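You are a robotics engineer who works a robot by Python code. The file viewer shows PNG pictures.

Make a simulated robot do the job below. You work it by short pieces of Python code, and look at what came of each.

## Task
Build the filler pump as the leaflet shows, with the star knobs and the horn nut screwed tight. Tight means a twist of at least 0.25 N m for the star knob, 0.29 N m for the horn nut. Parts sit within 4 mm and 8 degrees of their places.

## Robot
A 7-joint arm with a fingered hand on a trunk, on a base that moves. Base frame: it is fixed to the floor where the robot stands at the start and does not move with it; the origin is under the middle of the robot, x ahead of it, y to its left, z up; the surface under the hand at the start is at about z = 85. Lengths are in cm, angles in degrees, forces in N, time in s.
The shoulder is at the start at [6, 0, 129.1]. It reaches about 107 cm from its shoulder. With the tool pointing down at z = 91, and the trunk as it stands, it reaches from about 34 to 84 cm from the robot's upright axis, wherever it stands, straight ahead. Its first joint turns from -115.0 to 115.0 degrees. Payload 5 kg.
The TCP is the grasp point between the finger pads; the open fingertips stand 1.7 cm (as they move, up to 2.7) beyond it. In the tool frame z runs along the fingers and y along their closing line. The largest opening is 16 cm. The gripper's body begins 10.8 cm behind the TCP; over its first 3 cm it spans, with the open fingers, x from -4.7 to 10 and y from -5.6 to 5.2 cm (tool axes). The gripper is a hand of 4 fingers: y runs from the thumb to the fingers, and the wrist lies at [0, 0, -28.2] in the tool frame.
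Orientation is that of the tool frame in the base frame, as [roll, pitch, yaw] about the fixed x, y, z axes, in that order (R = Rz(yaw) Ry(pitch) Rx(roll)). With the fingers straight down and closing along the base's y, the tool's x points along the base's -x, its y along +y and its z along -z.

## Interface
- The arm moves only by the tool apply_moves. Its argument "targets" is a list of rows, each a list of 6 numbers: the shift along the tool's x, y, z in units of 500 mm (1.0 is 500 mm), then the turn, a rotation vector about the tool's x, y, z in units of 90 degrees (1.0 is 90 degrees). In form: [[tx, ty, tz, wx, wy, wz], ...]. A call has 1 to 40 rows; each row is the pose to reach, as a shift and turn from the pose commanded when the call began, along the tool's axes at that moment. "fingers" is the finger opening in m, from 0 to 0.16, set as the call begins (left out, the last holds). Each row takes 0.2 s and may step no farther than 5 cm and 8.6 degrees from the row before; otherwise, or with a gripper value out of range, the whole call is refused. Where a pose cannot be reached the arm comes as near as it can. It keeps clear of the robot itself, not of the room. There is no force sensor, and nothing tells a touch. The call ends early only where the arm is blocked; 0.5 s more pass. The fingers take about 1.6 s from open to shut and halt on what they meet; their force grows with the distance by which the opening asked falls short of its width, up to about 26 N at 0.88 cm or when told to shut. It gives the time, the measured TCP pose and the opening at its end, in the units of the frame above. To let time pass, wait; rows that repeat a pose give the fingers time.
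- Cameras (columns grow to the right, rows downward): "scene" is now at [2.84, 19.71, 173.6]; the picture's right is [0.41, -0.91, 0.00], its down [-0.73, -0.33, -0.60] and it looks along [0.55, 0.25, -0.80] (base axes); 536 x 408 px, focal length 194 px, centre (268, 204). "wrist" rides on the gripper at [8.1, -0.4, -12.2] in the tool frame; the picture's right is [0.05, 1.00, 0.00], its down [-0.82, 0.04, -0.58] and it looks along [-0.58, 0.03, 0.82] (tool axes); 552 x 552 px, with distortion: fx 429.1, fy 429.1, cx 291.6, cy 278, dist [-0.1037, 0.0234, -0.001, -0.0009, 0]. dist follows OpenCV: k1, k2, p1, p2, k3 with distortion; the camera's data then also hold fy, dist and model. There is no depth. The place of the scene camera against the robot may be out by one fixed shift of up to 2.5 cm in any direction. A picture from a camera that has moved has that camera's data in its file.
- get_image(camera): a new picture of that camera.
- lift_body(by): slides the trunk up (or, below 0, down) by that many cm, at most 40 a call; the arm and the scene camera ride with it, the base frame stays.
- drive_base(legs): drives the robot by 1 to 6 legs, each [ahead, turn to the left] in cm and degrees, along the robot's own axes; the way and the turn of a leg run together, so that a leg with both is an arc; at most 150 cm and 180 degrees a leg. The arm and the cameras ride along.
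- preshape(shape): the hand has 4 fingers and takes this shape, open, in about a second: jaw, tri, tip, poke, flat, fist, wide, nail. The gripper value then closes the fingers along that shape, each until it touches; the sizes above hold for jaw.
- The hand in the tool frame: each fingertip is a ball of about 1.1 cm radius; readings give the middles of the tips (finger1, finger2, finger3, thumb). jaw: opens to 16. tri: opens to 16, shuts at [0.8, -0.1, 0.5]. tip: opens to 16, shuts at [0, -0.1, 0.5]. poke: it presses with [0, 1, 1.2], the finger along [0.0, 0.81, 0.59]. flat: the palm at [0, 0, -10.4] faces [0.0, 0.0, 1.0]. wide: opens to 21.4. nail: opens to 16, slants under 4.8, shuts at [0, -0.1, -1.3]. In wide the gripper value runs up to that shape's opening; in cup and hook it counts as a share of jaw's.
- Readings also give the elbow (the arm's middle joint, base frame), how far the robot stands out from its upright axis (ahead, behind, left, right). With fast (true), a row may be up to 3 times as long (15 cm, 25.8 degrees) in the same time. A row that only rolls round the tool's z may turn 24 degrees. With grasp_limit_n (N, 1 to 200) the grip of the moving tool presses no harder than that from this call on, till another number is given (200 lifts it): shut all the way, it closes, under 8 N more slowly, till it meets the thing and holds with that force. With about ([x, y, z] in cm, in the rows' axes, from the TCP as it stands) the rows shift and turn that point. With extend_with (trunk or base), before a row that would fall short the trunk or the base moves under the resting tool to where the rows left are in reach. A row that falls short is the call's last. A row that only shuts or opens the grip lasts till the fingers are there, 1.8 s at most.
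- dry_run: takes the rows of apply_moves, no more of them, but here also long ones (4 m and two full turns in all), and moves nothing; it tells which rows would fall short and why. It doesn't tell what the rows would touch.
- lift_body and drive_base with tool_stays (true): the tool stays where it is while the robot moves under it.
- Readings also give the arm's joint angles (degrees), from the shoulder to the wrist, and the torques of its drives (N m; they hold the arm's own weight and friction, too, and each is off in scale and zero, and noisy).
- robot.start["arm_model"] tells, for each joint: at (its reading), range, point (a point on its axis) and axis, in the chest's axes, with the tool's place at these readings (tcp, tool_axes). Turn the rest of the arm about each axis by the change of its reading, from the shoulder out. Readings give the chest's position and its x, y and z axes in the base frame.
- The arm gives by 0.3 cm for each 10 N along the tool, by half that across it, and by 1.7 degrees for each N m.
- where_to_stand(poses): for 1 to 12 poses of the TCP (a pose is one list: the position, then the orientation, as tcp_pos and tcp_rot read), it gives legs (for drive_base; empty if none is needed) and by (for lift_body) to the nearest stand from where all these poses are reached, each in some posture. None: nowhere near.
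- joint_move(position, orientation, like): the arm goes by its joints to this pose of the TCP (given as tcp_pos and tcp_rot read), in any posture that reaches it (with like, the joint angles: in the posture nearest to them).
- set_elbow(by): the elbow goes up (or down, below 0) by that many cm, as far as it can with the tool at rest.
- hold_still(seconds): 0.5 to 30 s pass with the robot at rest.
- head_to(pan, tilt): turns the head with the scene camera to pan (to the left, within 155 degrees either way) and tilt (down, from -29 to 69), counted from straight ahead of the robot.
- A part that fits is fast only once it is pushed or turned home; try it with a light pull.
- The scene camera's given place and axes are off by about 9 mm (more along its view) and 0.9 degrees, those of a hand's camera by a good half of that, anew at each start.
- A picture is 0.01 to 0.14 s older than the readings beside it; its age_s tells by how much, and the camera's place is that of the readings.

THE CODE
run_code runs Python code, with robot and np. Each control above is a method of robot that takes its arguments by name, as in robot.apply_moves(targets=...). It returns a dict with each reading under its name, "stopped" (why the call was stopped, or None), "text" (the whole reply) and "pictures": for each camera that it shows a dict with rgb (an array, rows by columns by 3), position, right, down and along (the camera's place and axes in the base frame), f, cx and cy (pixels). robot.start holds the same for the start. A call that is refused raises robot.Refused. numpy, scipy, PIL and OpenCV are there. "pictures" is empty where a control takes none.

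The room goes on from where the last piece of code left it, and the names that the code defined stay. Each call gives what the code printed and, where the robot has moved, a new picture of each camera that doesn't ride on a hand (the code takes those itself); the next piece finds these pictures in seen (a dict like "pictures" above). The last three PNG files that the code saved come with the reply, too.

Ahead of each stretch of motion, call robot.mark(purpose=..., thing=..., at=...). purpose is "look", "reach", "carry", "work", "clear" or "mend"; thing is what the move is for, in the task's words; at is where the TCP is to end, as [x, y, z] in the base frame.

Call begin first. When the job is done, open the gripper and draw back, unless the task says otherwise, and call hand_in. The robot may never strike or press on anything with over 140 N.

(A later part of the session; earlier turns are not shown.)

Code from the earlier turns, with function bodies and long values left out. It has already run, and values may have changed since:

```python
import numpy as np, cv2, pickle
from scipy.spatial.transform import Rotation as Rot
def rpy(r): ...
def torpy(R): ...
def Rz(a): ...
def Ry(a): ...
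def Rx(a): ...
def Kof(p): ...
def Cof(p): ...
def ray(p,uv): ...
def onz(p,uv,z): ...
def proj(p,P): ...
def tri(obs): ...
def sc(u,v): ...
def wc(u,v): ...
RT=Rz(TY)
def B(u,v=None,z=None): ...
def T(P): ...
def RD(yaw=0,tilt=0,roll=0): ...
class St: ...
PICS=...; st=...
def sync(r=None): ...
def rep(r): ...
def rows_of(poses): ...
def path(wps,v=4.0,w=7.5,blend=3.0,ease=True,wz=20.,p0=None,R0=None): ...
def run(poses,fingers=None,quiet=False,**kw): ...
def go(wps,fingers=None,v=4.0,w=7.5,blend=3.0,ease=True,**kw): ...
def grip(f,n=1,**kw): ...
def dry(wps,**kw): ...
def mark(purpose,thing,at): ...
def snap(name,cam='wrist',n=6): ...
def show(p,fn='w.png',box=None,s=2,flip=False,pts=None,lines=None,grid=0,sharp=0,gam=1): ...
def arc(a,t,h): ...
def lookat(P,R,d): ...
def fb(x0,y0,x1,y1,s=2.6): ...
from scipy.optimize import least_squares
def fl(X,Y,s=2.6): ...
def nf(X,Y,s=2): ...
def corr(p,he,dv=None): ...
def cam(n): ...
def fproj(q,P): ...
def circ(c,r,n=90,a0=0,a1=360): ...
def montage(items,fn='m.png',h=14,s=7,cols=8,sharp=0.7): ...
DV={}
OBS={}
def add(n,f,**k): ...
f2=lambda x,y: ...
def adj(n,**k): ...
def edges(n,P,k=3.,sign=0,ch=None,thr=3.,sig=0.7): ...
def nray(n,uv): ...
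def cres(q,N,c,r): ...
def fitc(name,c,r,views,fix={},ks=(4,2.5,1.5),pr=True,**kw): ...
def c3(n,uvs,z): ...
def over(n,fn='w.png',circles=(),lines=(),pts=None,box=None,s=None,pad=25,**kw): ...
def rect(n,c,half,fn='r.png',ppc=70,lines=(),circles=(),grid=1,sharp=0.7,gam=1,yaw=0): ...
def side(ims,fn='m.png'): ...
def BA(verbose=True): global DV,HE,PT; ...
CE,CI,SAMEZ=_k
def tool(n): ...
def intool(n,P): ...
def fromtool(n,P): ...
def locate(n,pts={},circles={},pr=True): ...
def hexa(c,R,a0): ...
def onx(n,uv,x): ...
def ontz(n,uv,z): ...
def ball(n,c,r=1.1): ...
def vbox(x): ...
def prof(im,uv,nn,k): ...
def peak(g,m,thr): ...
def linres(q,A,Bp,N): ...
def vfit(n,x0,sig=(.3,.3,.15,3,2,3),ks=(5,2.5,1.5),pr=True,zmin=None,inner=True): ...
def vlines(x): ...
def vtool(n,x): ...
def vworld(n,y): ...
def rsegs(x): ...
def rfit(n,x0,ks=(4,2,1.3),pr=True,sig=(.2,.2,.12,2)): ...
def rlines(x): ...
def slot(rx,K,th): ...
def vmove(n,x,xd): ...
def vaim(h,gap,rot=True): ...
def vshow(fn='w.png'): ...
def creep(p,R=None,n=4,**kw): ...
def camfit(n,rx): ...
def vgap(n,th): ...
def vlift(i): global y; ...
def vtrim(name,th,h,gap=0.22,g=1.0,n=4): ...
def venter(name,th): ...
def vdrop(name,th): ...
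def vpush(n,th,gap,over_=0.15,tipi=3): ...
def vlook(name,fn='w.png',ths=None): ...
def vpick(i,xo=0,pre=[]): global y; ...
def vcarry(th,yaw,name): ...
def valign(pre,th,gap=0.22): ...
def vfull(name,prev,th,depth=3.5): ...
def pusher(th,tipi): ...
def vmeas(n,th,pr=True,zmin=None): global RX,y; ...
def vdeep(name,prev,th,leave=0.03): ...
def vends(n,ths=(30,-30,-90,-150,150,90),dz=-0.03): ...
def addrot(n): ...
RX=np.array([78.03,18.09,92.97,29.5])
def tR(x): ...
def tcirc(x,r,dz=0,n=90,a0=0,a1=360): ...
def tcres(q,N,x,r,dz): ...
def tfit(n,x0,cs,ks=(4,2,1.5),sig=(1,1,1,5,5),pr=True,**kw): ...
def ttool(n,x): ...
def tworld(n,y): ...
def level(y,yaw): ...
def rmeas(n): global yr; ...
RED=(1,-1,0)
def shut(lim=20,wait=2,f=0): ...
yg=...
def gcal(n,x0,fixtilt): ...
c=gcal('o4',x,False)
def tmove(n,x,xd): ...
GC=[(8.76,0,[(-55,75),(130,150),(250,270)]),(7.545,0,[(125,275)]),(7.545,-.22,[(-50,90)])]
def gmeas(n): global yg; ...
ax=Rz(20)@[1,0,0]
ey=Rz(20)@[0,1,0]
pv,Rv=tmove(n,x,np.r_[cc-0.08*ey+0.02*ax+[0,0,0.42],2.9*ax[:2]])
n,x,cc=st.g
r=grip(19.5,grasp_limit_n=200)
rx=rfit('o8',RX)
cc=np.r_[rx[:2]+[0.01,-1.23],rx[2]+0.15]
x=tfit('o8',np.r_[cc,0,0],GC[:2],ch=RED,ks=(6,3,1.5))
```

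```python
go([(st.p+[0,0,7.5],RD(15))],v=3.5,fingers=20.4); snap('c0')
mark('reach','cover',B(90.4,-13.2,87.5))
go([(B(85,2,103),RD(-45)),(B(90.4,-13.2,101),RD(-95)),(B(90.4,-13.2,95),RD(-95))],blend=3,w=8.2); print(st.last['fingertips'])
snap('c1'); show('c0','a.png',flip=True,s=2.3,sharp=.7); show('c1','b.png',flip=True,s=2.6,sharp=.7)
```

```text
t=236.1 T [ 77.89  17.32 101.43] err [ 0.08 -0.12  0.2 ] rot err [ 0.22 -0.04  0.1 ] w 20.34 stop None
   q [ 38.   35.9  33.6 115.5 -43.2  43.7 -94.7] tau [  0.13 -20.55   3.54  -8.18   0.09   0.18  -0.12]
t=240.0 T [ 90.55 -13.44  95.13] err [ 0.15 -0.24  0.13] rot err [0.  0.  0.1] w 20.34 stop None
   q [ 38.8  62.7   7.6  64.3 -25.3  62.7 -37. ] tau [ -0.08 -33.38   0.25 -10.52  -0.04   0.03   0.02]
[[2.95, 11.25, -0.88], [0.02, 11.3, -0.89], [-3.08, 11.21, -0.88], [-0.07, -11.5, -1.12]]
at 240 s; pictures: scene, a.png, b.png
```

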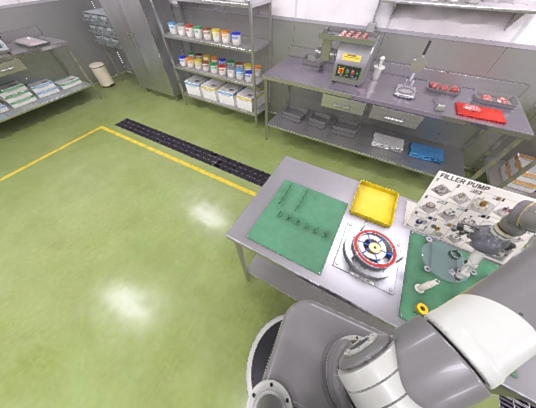

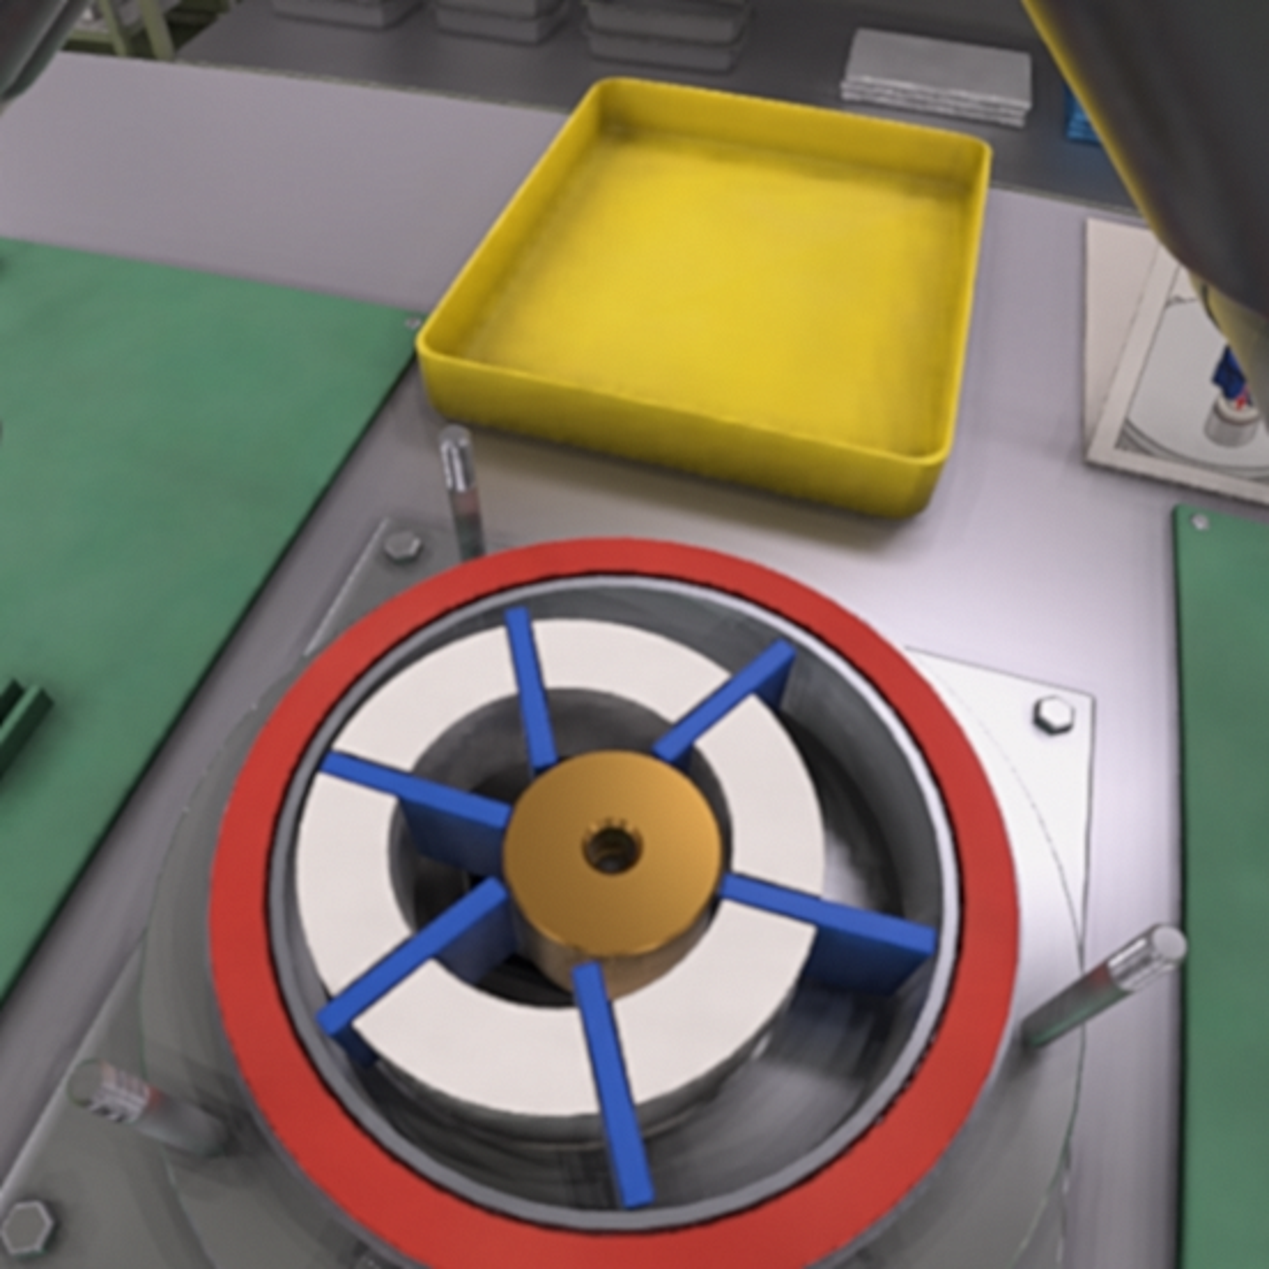

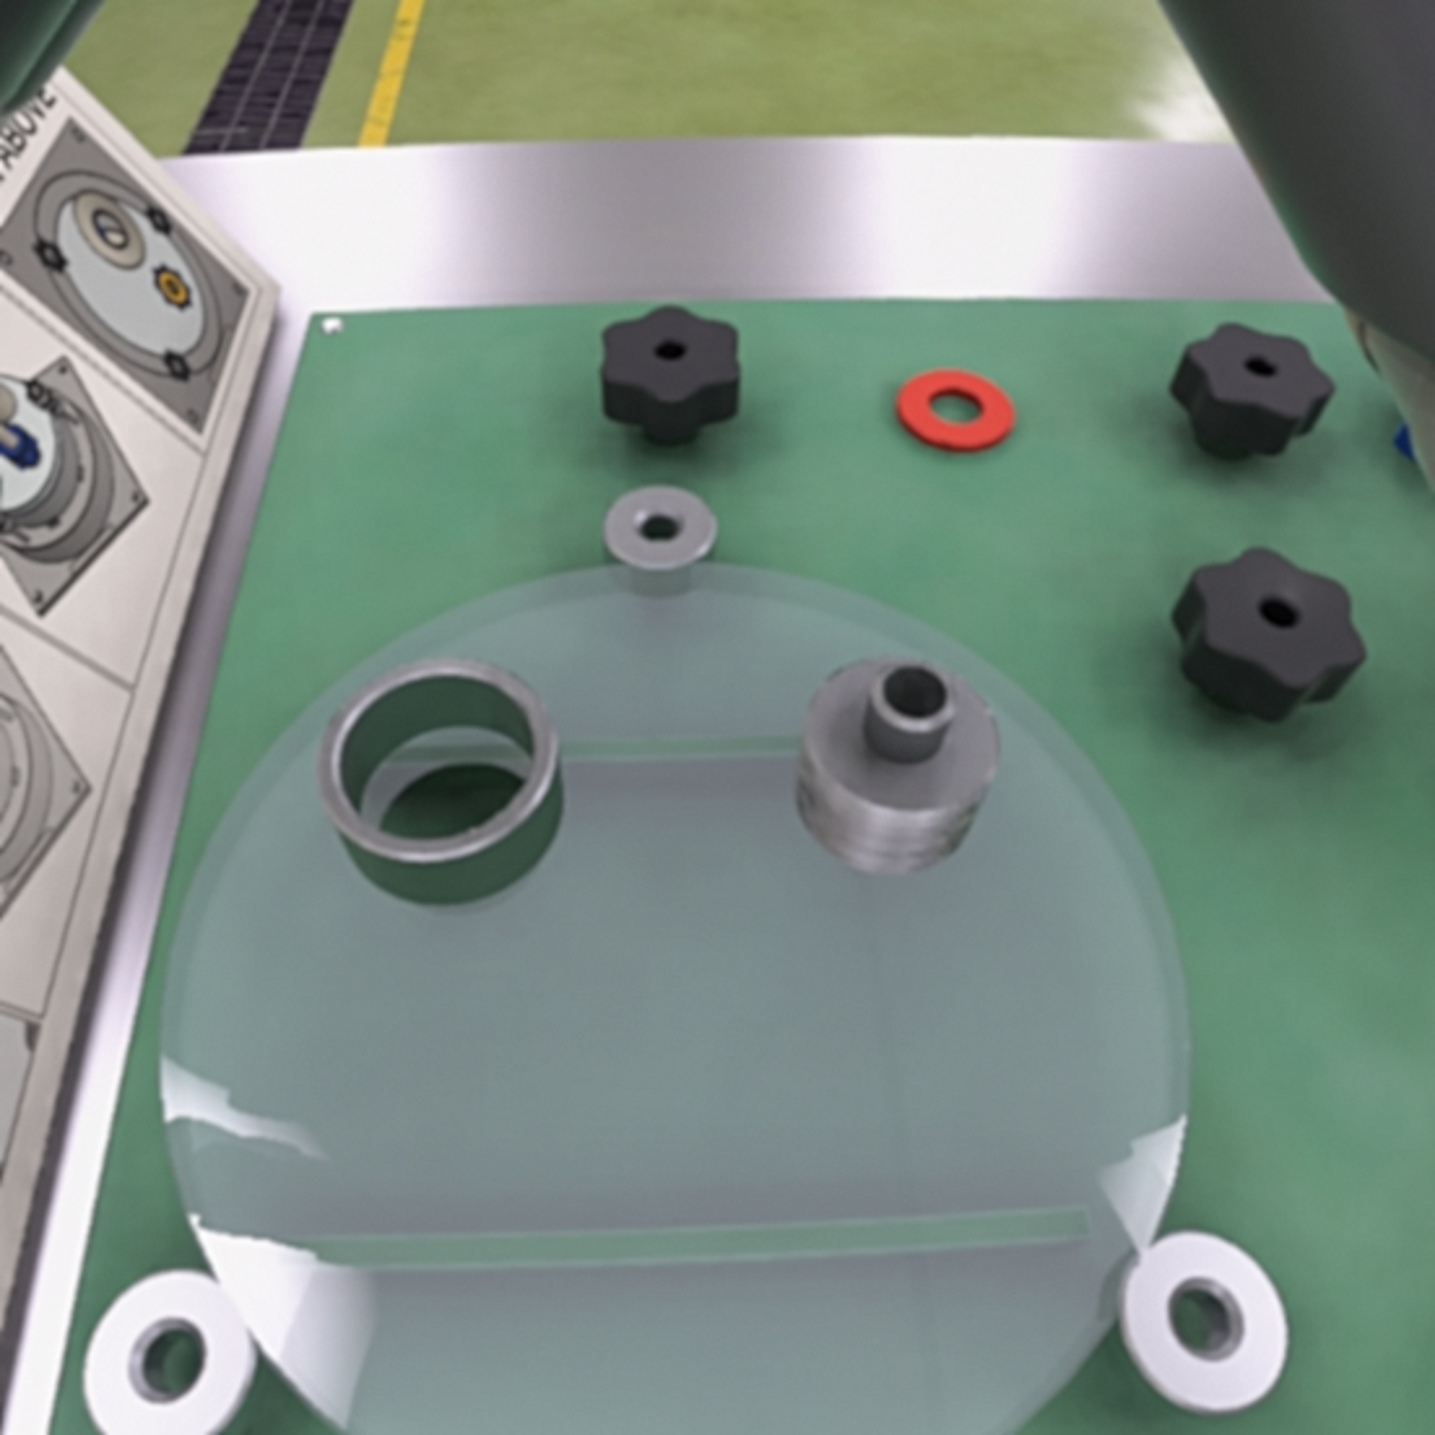

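```python
f23=lambda x,y:fl(x,y,2.3)
add('c1',fl,lugR=(660,527),lugFL=(167,1359),lugNL=(1205,1319),spig=(914,688),mRfr=(332,325))
add('c0',f23,sR=(1168,945),bFR=(1054,713),bFL=(402,545),bNL=(27,1226),mRfl=(1200,521),mLfr=(413,324))
addrot('c0'); addrot('r8')
add('r8',f2,sR=(1049,830),bFR=(955,615))
pc=np.array([78.07,16.87]); S0_={k:np.r_[pc+10.5*np.array([np.cos(np.radians(a-.2)),np.sin(np.radians(a-.2))]),96.25] for k,a in (('sFL',40),('sNL',140),('sR',-90))}
print(S0_)
its=[]
for n in ('w0','w1','w4','w7','r8','c0','r7','ve5','ve7','vf1','vc1','v5'):
    for a in S0_:
        uv=fproj(cam(n),S0_[a])[0]
        if uv.min()>6 and uv.max()<546 and (S0_[a]-cam(n)['position'])@cam(n)['along']>5: its.append((n,a,uv,fproj(cam(n),circ(S0_[a],.36,14))))
montage(its,cols=7,h=16); print([(i,t[0],t[1]) for i,t in enumerate(its)])
```

```text
{'sFL': array([86.14, 23.59, 96.25]), 'sNL': array([70.05, 23.65, 96.25]), 'sR': array([78.03,  6.37, 96.25])}
[(0, 'w0', 'sFL'), (1, 'w0', 'sNL'), (2, 'w0', 'sR'), (3, 'w1', 'sFL'), (4, 'w1', 'sNL'), (5, 'w1', 'sR'), (6, 'w4', 'sFL'), (7, 'w4', 'sNL'), (8, 'w4', 'sR'), (9, 'w7', 'sFL'), (10, 'w7', 'sR'), (11, 'r8', 'sFL'), (12, 'r8', 'sR'), (13, 'c0', 'sFL'), (14, 'c0', 'sNL'), (15, 'c0', 'sR'), (16, 'r7', 'sFL'), (17, 've5', 'sFL'), (18, 've5', 'sNL'), (19, 've5', 'sR'), (20, 've7', 'sFL'), (21, 've7', 'sNL'), (22, 've7', 'sR'), (23, 'vf1', 'sFL'), (24, 'vf1', 'sNL'), (25, 'vf1', 'sR'), (26, 'vc1', 'sR'), (27, 'v5', 'sFL')]
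at 240 s; pictures: m.png
```

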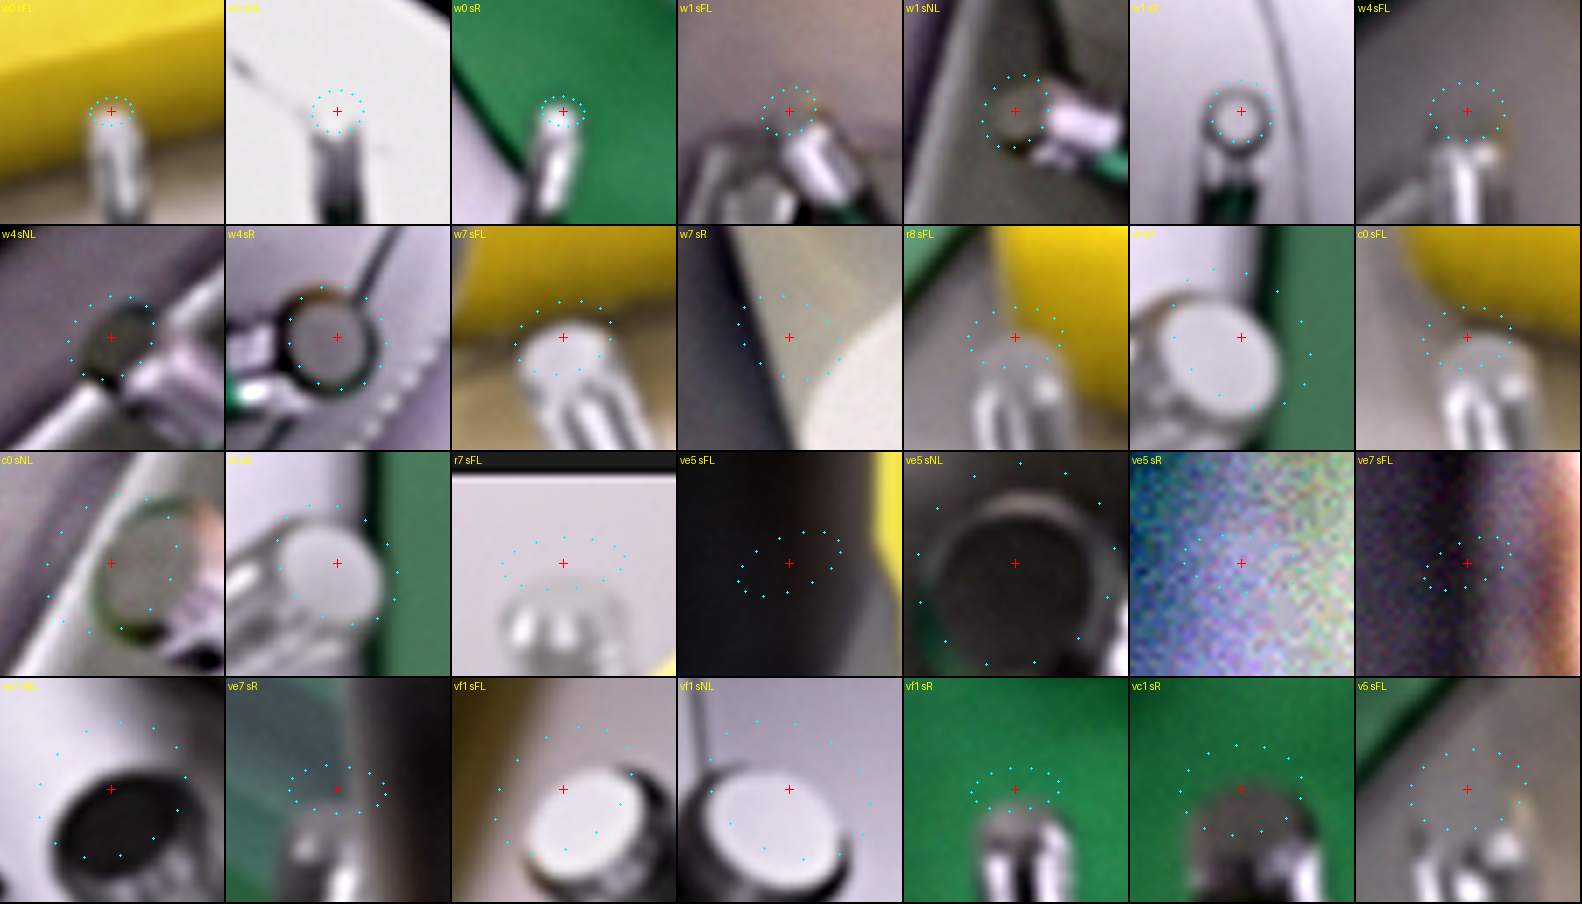

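```python
offs={0:(0,5),2:(-2,8),5:(-4,8),4:(8,2),7:(9,8),8:(-9,5),9:(4,13),12:(-21,21),13:(18,21),14:(39,5),15:(-7,9),18:(1,32),21:(13,35),23:(20,33),24:(-17,37),25:(4,29),26:(9,31)}
for i,o in offs.items():
    n,a,uv=its[i][:3]; OBS[(n,a)]=uv-np.array(o)/7
SAMEZ.append(('sR','sFL','sNL'))
for k in [k for k in CE if k[1] in('gasO','gasI') and k[0] in('r1','v1')]: del CE[k]
for n in ('v12','v9','vb6','vc3','vd2a','vd7','ve2a','vf3'):
    for a in ('rot2O','rot2I'): CE.pop((n,a),None)
BA(False)
for a in ('sR','sFL','sNL','lugR','lugFL','lugNL','spig','horn','pin','mRfr','bFL'): print(a,PT[a])
print({n:DV[n] for n in ('c0','c1','o1','r1')})
for k in ('R','FL','NL'): print(k,PT['s'+k]-PT['lug'+k])
zl=PT['lugR'][2]
for k in ('R','FL','NL'): fitc('lug'+k,PT['lug'+k],1.4,{'c1':None,'w3':None,'w1':None},ks=(3,1.5))
c,r=c3('c1',[fl(*a) for a in[(450,674),(535,745),(420,841),(343,775)]],89.5)
fitc('inI',c,r,{'c1':None,'w3':None},ks=(3,1.5))
fitc('inO',CI['inI'][:3],2.4,{'c1':None,'w3':None},ks=(3,1.5))
fitc('spI',PT['spig'],.6,{'c1':None,'w3':None,'w1':None},ks=(3,1.5))
fitc('disc',[90.39,-13.19,87.6],9.0,{'c1':[(-170,-105),(-75,10),(170,190)],'w3':[(60,120),(160,200),(-70,10)],'w1':[(60,120),(160,250)]},ks=(4,2,1.5))
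over('c1','w.png',['lugR','lugFL','lugNL','inI','inO','spI','disc'],box=(0,0,552,400),s=2.7)
```

```text
HE [-0.07 -0.41  0.13  0.06 -0.28  0.26] sd [0.02 0.07 0.1  0.03 0.03 0.03] cost 226.6236071874398
rotO [66.47 56.45 90.06  5.81]
rotI [66.46 56.45 90.06  3.81]
hexR [78.09 18.11 89.29  1.98]
ringO [92.67 42.83 88.79  9.02]
ringI [92.69 42.84 89.07  7.14]
gasO [92.74 61.83 87.12  8.78]
gasI [92.68 61.83 87.13  7.54]
brassO [64.95 41.27 89.1   2.35]
rot2O [78.03 18.1  92.96  5.81]
rot2I [78.03 18.1  92.96  3.81]
sR [78.01  6.38 95.98]
sFL [86.18 23.63 95.98]
sNL [70.03 23.7  95.97]
lugR [ 90.34 -23.66  87.84]
lugFL [98.47 -6.47 87.83]
lugNL [82.41 -6.38 87.82]
spig [ 86.16 -16.14  91.31]
horn [72.96 -5.07 96.51]
pin [78.09 16.9  91.69]
mRfr [100.42 -35.38  85.5 ]
bFL [89.62 28.37 86.1 ]
{'c0': array([-0.08,  0.08,  0.06,  0.14,  0.01,  0.01]), 'c1': array([-0.06,  0.02, -0.  ,  0.  ,  0.02,  0.01]), 'o1': array([ 0.02,  0.06, -0.  ,  0.01,  0.  ,  0.02]), 'r1': array([ 0.01, -0.04,  0.02,  0.06, -0.01, -0.18])}
R [-12.33  30.05   8.14]
FL [-12.3   30.1    8.16]
NL [-12.37  30.08   8.15]
lugR [90.355, -23.642, 87.848, 1.352] {'c1': (83, 89, 0.28), 'w3': (72, 81, 0.24), 'w1': (84, 84, 0.2)}
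lugFL [98.415, -6.439, 87.931, 1.307] {'c1': (48, 57, 0.24), 'w3': (89, 89, 0.18), 'w1': (83, 89, 0.24)}
lugNL [82.414, -6.361, 87.783, 1.32] {'c1': (53, 74, 0.34), 'w3': (89, 89, 0.19), 'w1': (89, 89, 0.1)}
inI [94.648, -16.142, 89.806, 1.781] {'c1': (85, 89, 0.17), 'w3': (88, 89, 0.41)}
inO [94.651, -16.103, 89.837, 2.199] {'c1': (50, 60, 0.22), 'w3': (37, 47, 0.41)}
spI [86.162, -16.118, 91.324, 0.511] {'c1': (50, 89, 0.65), 'w3': (89, 89, 0.16), 'w1': (89, 89, 0.12)}
disc [90.404, -13.193, 87.799, 9.353] {'c1': (42, 43, 0.14), 'w3': (34, 37, 0.33), 'w1': (33, 37, 0.36)}
at 240 s; pictures: w.png
```

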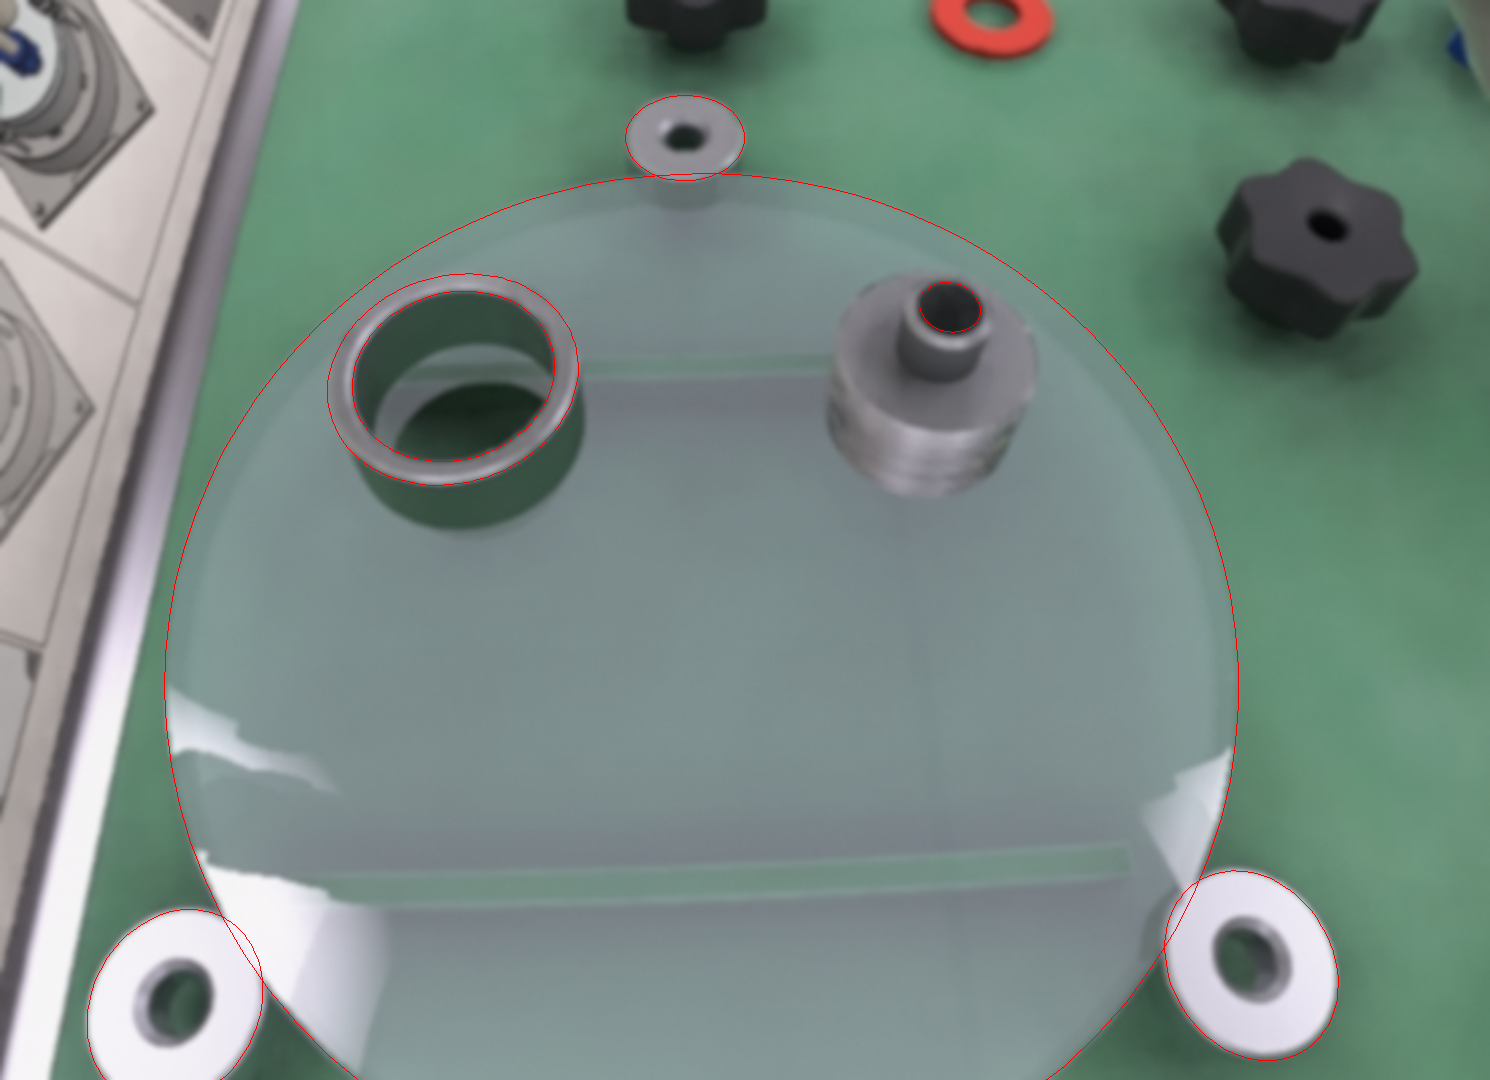

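```python
t,R=tool('c1'); dc=np.array([90.39,-13.19,87.8]); print(intool('c1',dc)); Rc=RD(-95,0,1.3)
go([(st.p+B(dc[0]-t[0]+0.1,dc[1]-t[1],87.25-t[2]),Rc)],v=2); print(st.last['fingertips'])
shut(200,2)
LID={'inI':(CI['inI'][:3]-dc,1.78,None),'inO':(CI['inO'][:3]-dc,2.2,None),'spI':(CI['spI'][:3]-dc,.51,None),'lugR':(np.r_[PT['lugR'][:2]-dc[:2],0.03],1.33,None),'disc':(np.zeros(3),9.35,[(-160,-103),(-77,-10)])}
def lR(x): return Rot.from_rotvec(x[3:6],degrees=True).as_matrix()
def lcirc(x,k,n=60,a0=0,a1=356): c,r,_=LID[k]; return circ(c,r,n,a0,a1)@lR(x).T+x[:3]
def lfit(n,x0,ks=(4,2,1.5),keys=None,sig=(.5,.5,.5,2,2,2),pr=True):
    q=cam(n); x0=np.array(x0,float); x=x0.copy(); keys=keys or list(LID)
    for k in ks:
        E={a:np.vstack([edges(n,lcirc(x,a,max(8,int((a1-a0)/5)),a0,a1),min(k,3) if a=='spI' else k) for a0,a1 in (LID[a][2] or [(0,356)])]) for a in keys}; N={a:nray(n,e) for a,e in E.items() if len(e)>3}
        def parts(x):
            R=lR(x); q2=dict(f=q['f'],position=(q['position']-x[:3])@R,right=q['right']@R,down=q['down']@R,along=q['along']@R)
            return [cres(q2,M,LID[a][0],LID[a][1]) for a,M in N.items()]
        x=least_squares(lambda x:np.concatenate([r/.3*np.sqrt(min(1,10/len(r))) for r in parts(x)]+[(x-x0)/np.array(sig)]),x,loss='cauchy',f_scale=.6).x
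    if pr: print('lid',n,np.round(x,3).tolist(),{a:(len(r),round(float(np.median(np.abs(r))),2)) for a,r in zip(N,parts(x))})
    return x
def ltool(n,x): t,R=tool(n); return (x[:3]-t)@R, R.T@lR(x)
def lworld(n,y): t,R=tool(n); return np.r_[t+R@y[0],Rot.from_matrix(R@y[1]).as_rotvec(degrees=True)]
lfit('c1',np.r_[dc,0,0,0])
snap('c2'); x=lfit('c2',np.r_[dc,0,0,0],ks=(8,4,2,1.5)); yl=ltool('c2',x); print(yl[0])
over('c2','w.png',lines=[lcirc(x,k) for k in LID],box=(0,0,552,552),s=2.4)
```

```text
[ 0.11 -0.15  7.13]
t=241.6 T [ 90.33 -13.27  87.37] err [-0.02 -0.19  0.05] rot err [-0.19  0.12 -0.  ] w 20.34 stop None
   q [ 38.9  69.4   7.4  63.2 -23.6  54.5 -34.2] tau [  0.72 -33.59   1.1  -10.12   0.11  -0.09  -0.04]
[[2.95, 11.25, -0.88], [0.02, 11.3, -0.89], [-3.08, 11.21, -0.88], [-0.07, -11.5, -1.12]]
242.9 18.04 [[3.0, 10.05, 0.14], [-0.07, 10.29, -0.11], [-2.98, 9.91, 0.12], [-0.04, -10.44, -0.44]]
243.4 18.03 [[2.97, 9.92, 0.13], [-0.04, 10.16, 0.0], [-2.96, 9.73, 0.16], [0.0, -10.41, -0.22]]
243.9 18.03 [[2.97, 9.92, 0.13], [-0.04, 10.16, 0.0], [-2.96, 9.73, 0.16], [0.0, -10.41, -0.22]]
lid c1 [90.386, -13.191, 87.794, -0.09, -0.071, -0.018] {'inI': (71, 0.15), 'inO': (57, 0.25), 'spI': (71, 0.75), 'lugR': (71, 0.36), 'disc': (24, 0.11)}
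lid c2 [90.438, -13.23, 87.802, -0.069, -0.186, -0.025] {'inI': (56, 0.19), 'inO': (66, 0.33), 'spI': (62, 0.31), 'lugR': (71, 0.56), 'disc': (14, 0.33)}
[-0.08  0.11 -0.33]
at 244 s; pictures: scene, w.png
```

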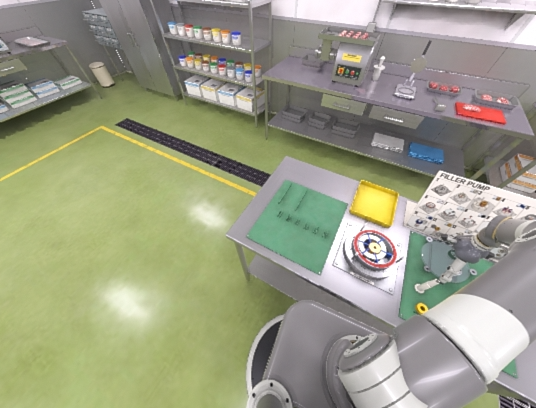

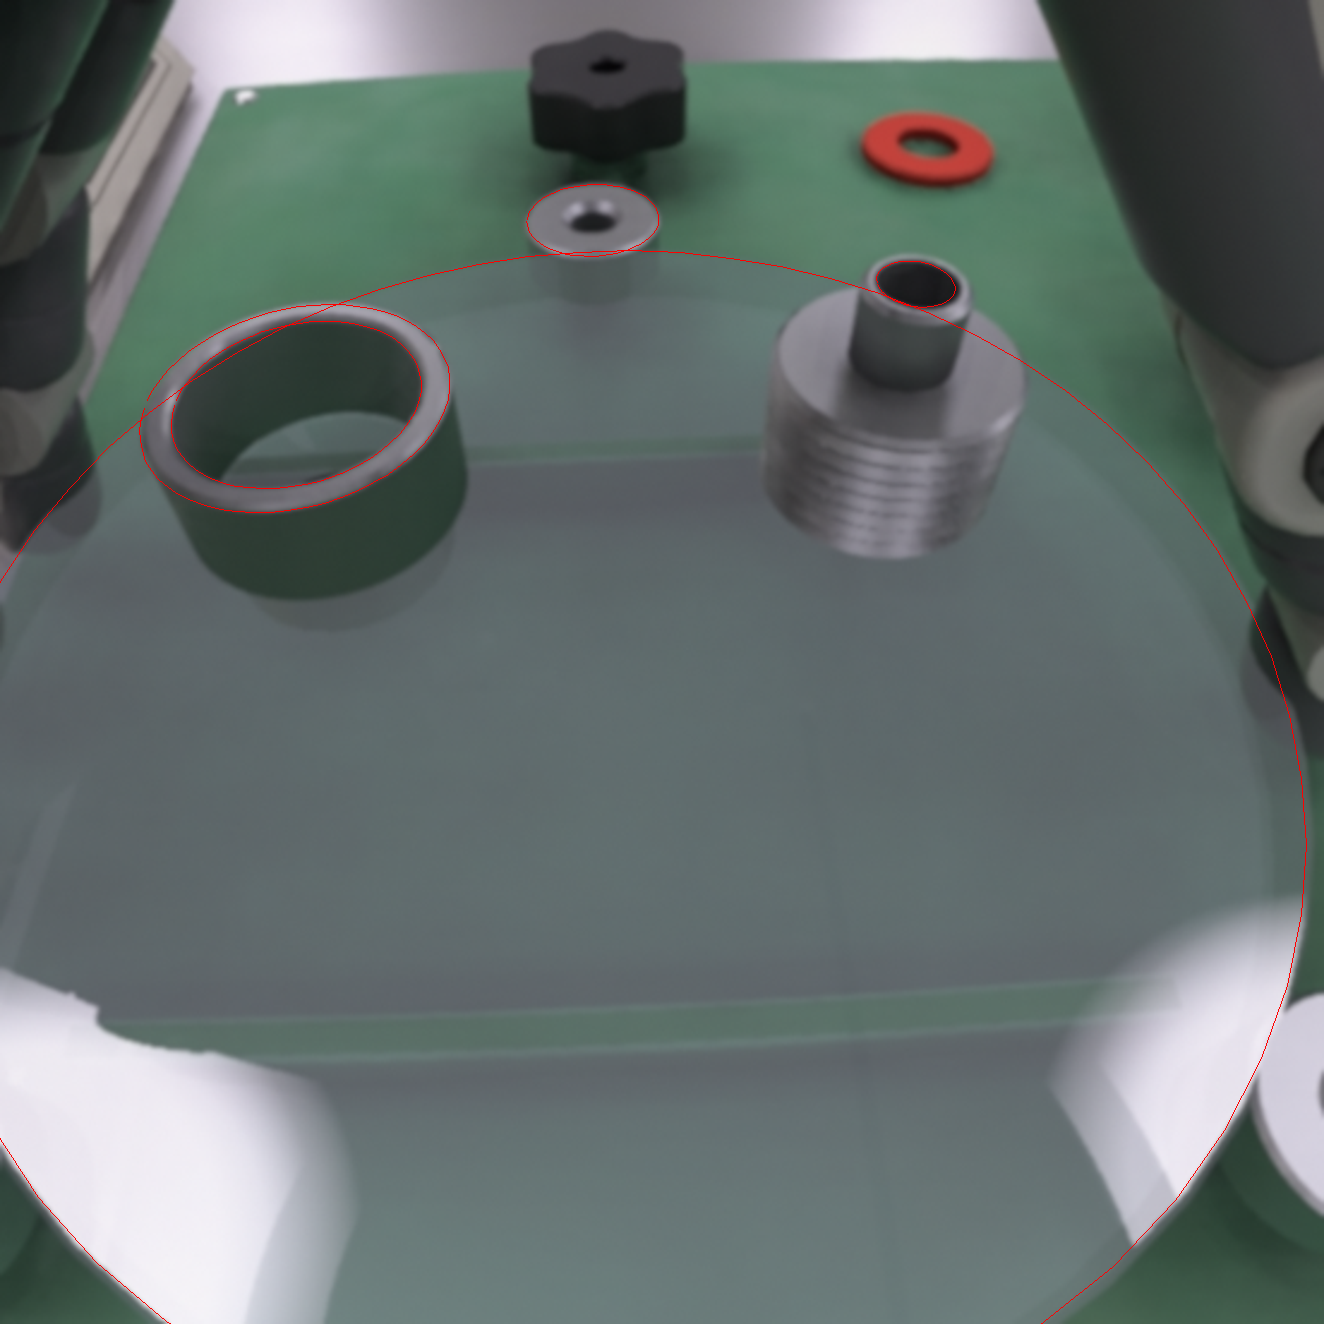

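```python
LID['disc']=(np.zeros(3),9.35,[(-160,-103),(-77,-10),(125,185),(35,50)])
LID['lugNL']=(np.r_[PT['lugNL'][:2]-dc[:2],0.03],1.33,[(-60,70)])
x=lfit('c2',x); yl0=ltool('c2',x)
mark('carry','cover',B(78.06,16.89,93.6))
go([(st.p+[0,0,3.2],st.R)],v=1.5); print(st.last['fingertips'])
snap('c3'); x=lfit('c3',lworld('c3',yl0),ks=(8,4,2,1.5)); yl=ltool('c3',x); print(yl[0],yl0[0],Rot.from_matrix(yl[1]@yl0[1].T).as_rotvec(degrees=True))
over('c3','w.png',lines=[lcirc(x,k) for k in LID],box=(0,0,552,552),s=2.4)
```

```text
lid c2 [90.421, -13.202, 87.828, -0.024, -0.22, 0.005] {'inI': (56, 0.2), 'inO': (65, 0.33), 'spI': (71, 0.71), 'lugR': (71, 0.53), 'disc': (27, 0.48), 'lugNL': (10, 0.07)}
t=245.8 T [ 90.41 -13.17  90.54] err [ 0.06 -0.09  0.02] rot err [-0.29  0.13 -0.  ] w 18.03 stop None
   q [ 39.9  66.    9.3  65.5 -25.9  56.2 -33.6] tau [  0.54 -36.14   1.19 -11.88   0.01  -0.02  -0.04]
[[3.0, 9.82, 0.08], [-0.04, 10.16, 0.0], [-2.96, 9.73, 0.16], [-0.02, -10.36, -0.26]]
lid c3 [90.326, -13.139, 90.906, 0.603, -0.4, -0.041] {'inI': (48, 0.24), 'inO': (60, 0.38), 'spI': (71, 0.6), 'lugR': (71, 0.6), 'disc': (26, 0.59), 'lugNL': (10, 0.05)}
[-0.06  0.08 -0.31] [-0.06  0.09 -0.35] [-0.07  0.59  0.02]
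at 246 s; pictures: scene, w.png
```

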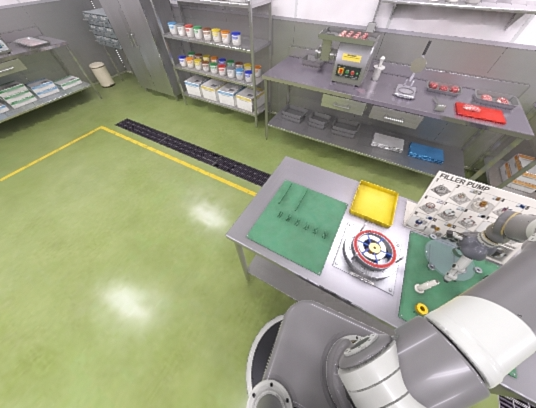

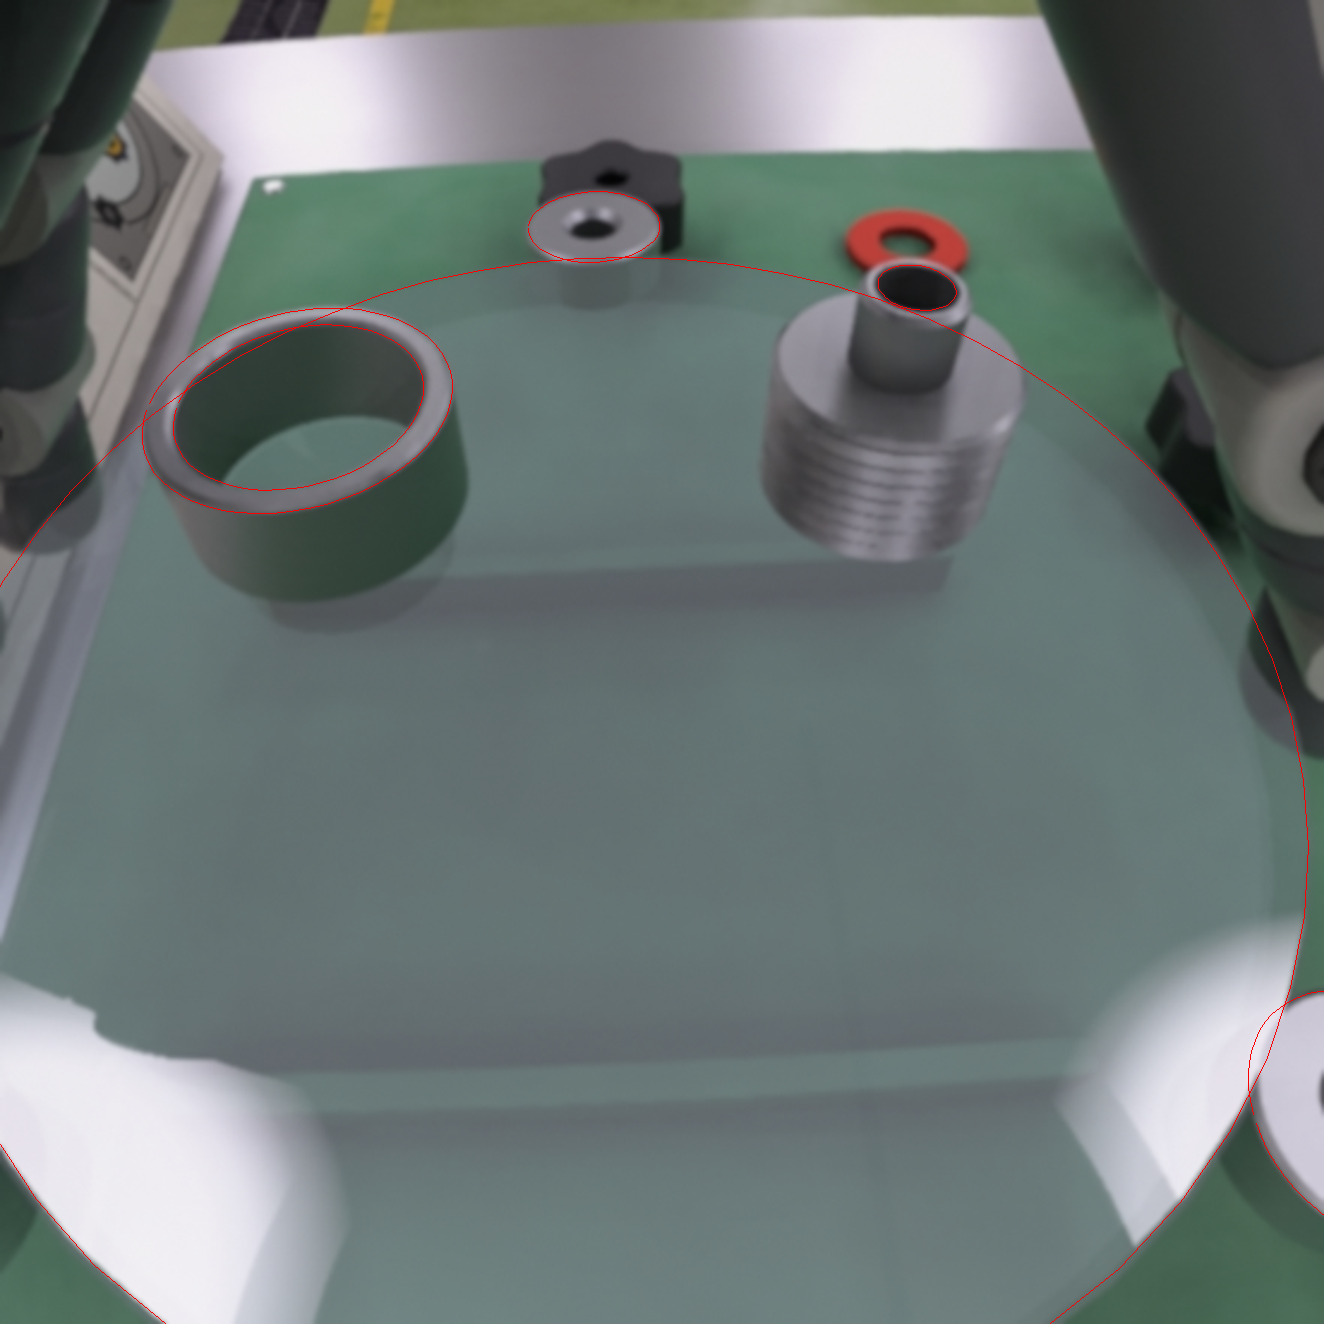

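```python
LT=dc+np.array([-12.33,30.08,0]); LT[2]=93.1+1.2
Rp=RT@yl[1].T; pp=B(LT[0],LT[1],97.7)-Rp@yl[0]; print(T(pp),torpy(RT.T@Rp))
P=path([(st.p+[0,0,10.5],st.R),(pp+[0,0,4],Rp),(pp+[0,0,1.2],Rp)],blend=2.5,v=3.4,ease=False)
run([((st.p+P[0][0])/2,st.R)]+P+[(pp+[0,0,.4],Rp),(pp,Rp)]); print(st.last['fingertips'])
snap('c4'); x=lfit('c4',lworld('c4',yl),ks=(6,3,2,1.5)); yl=ltool('c4',x)
g=tfit('c4',[78.05,16.87,93.08,0,0],[(8.76,0,[(-170,-10)]),(7.55,0,[(-170,-10)])],ch=RED,sig=(.3,.3,.1,.1,.1),thr=2)
over('c4','w.png',lines=[lcirc(x,k) for k in LID]+[tcirc(g,8.76),circ(PT['sR'],.33)],box=(0,0,552,552),s=2.6)
```

```text
[77.99 16.95 97.39] [179.16   0.81  84.99]
t=249.6 T [77.93 16.96 97.46] err [-0.06  0.01  0.07] rot err [ 0.11 -0.07 -0.09] w 17.99 stop None
   q [ 17.4  36.    8.8 115.8 -20.5  32.6   2.4] tau [  0.98 -25.97   1.58  -7.92  -0.06   0.12  -0.12]
[[3.0, 9.82, 0.08], [-0.04, 10.16, 0.0], [-2.96, 9.73, 0.16], [-0.02, -10.36, -0.26]]
lid c4 [77.911, 16.832, 97.514, 0.367, -0.156, 0.04] {'inI': (47, 0.39), 'inO': (66, 0.3), 'spI': (71, 0.71), 'lugR': (67, 0.57), 'disc': (20, 0.44), 'lugNL': (10, 0.19)}
fit c4 [78.039, 16.467, 92.851, 1.842, -0.0] [(24, 0.11), (29, 0.39)]
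at 250 s; pictures: scene, w.png
```

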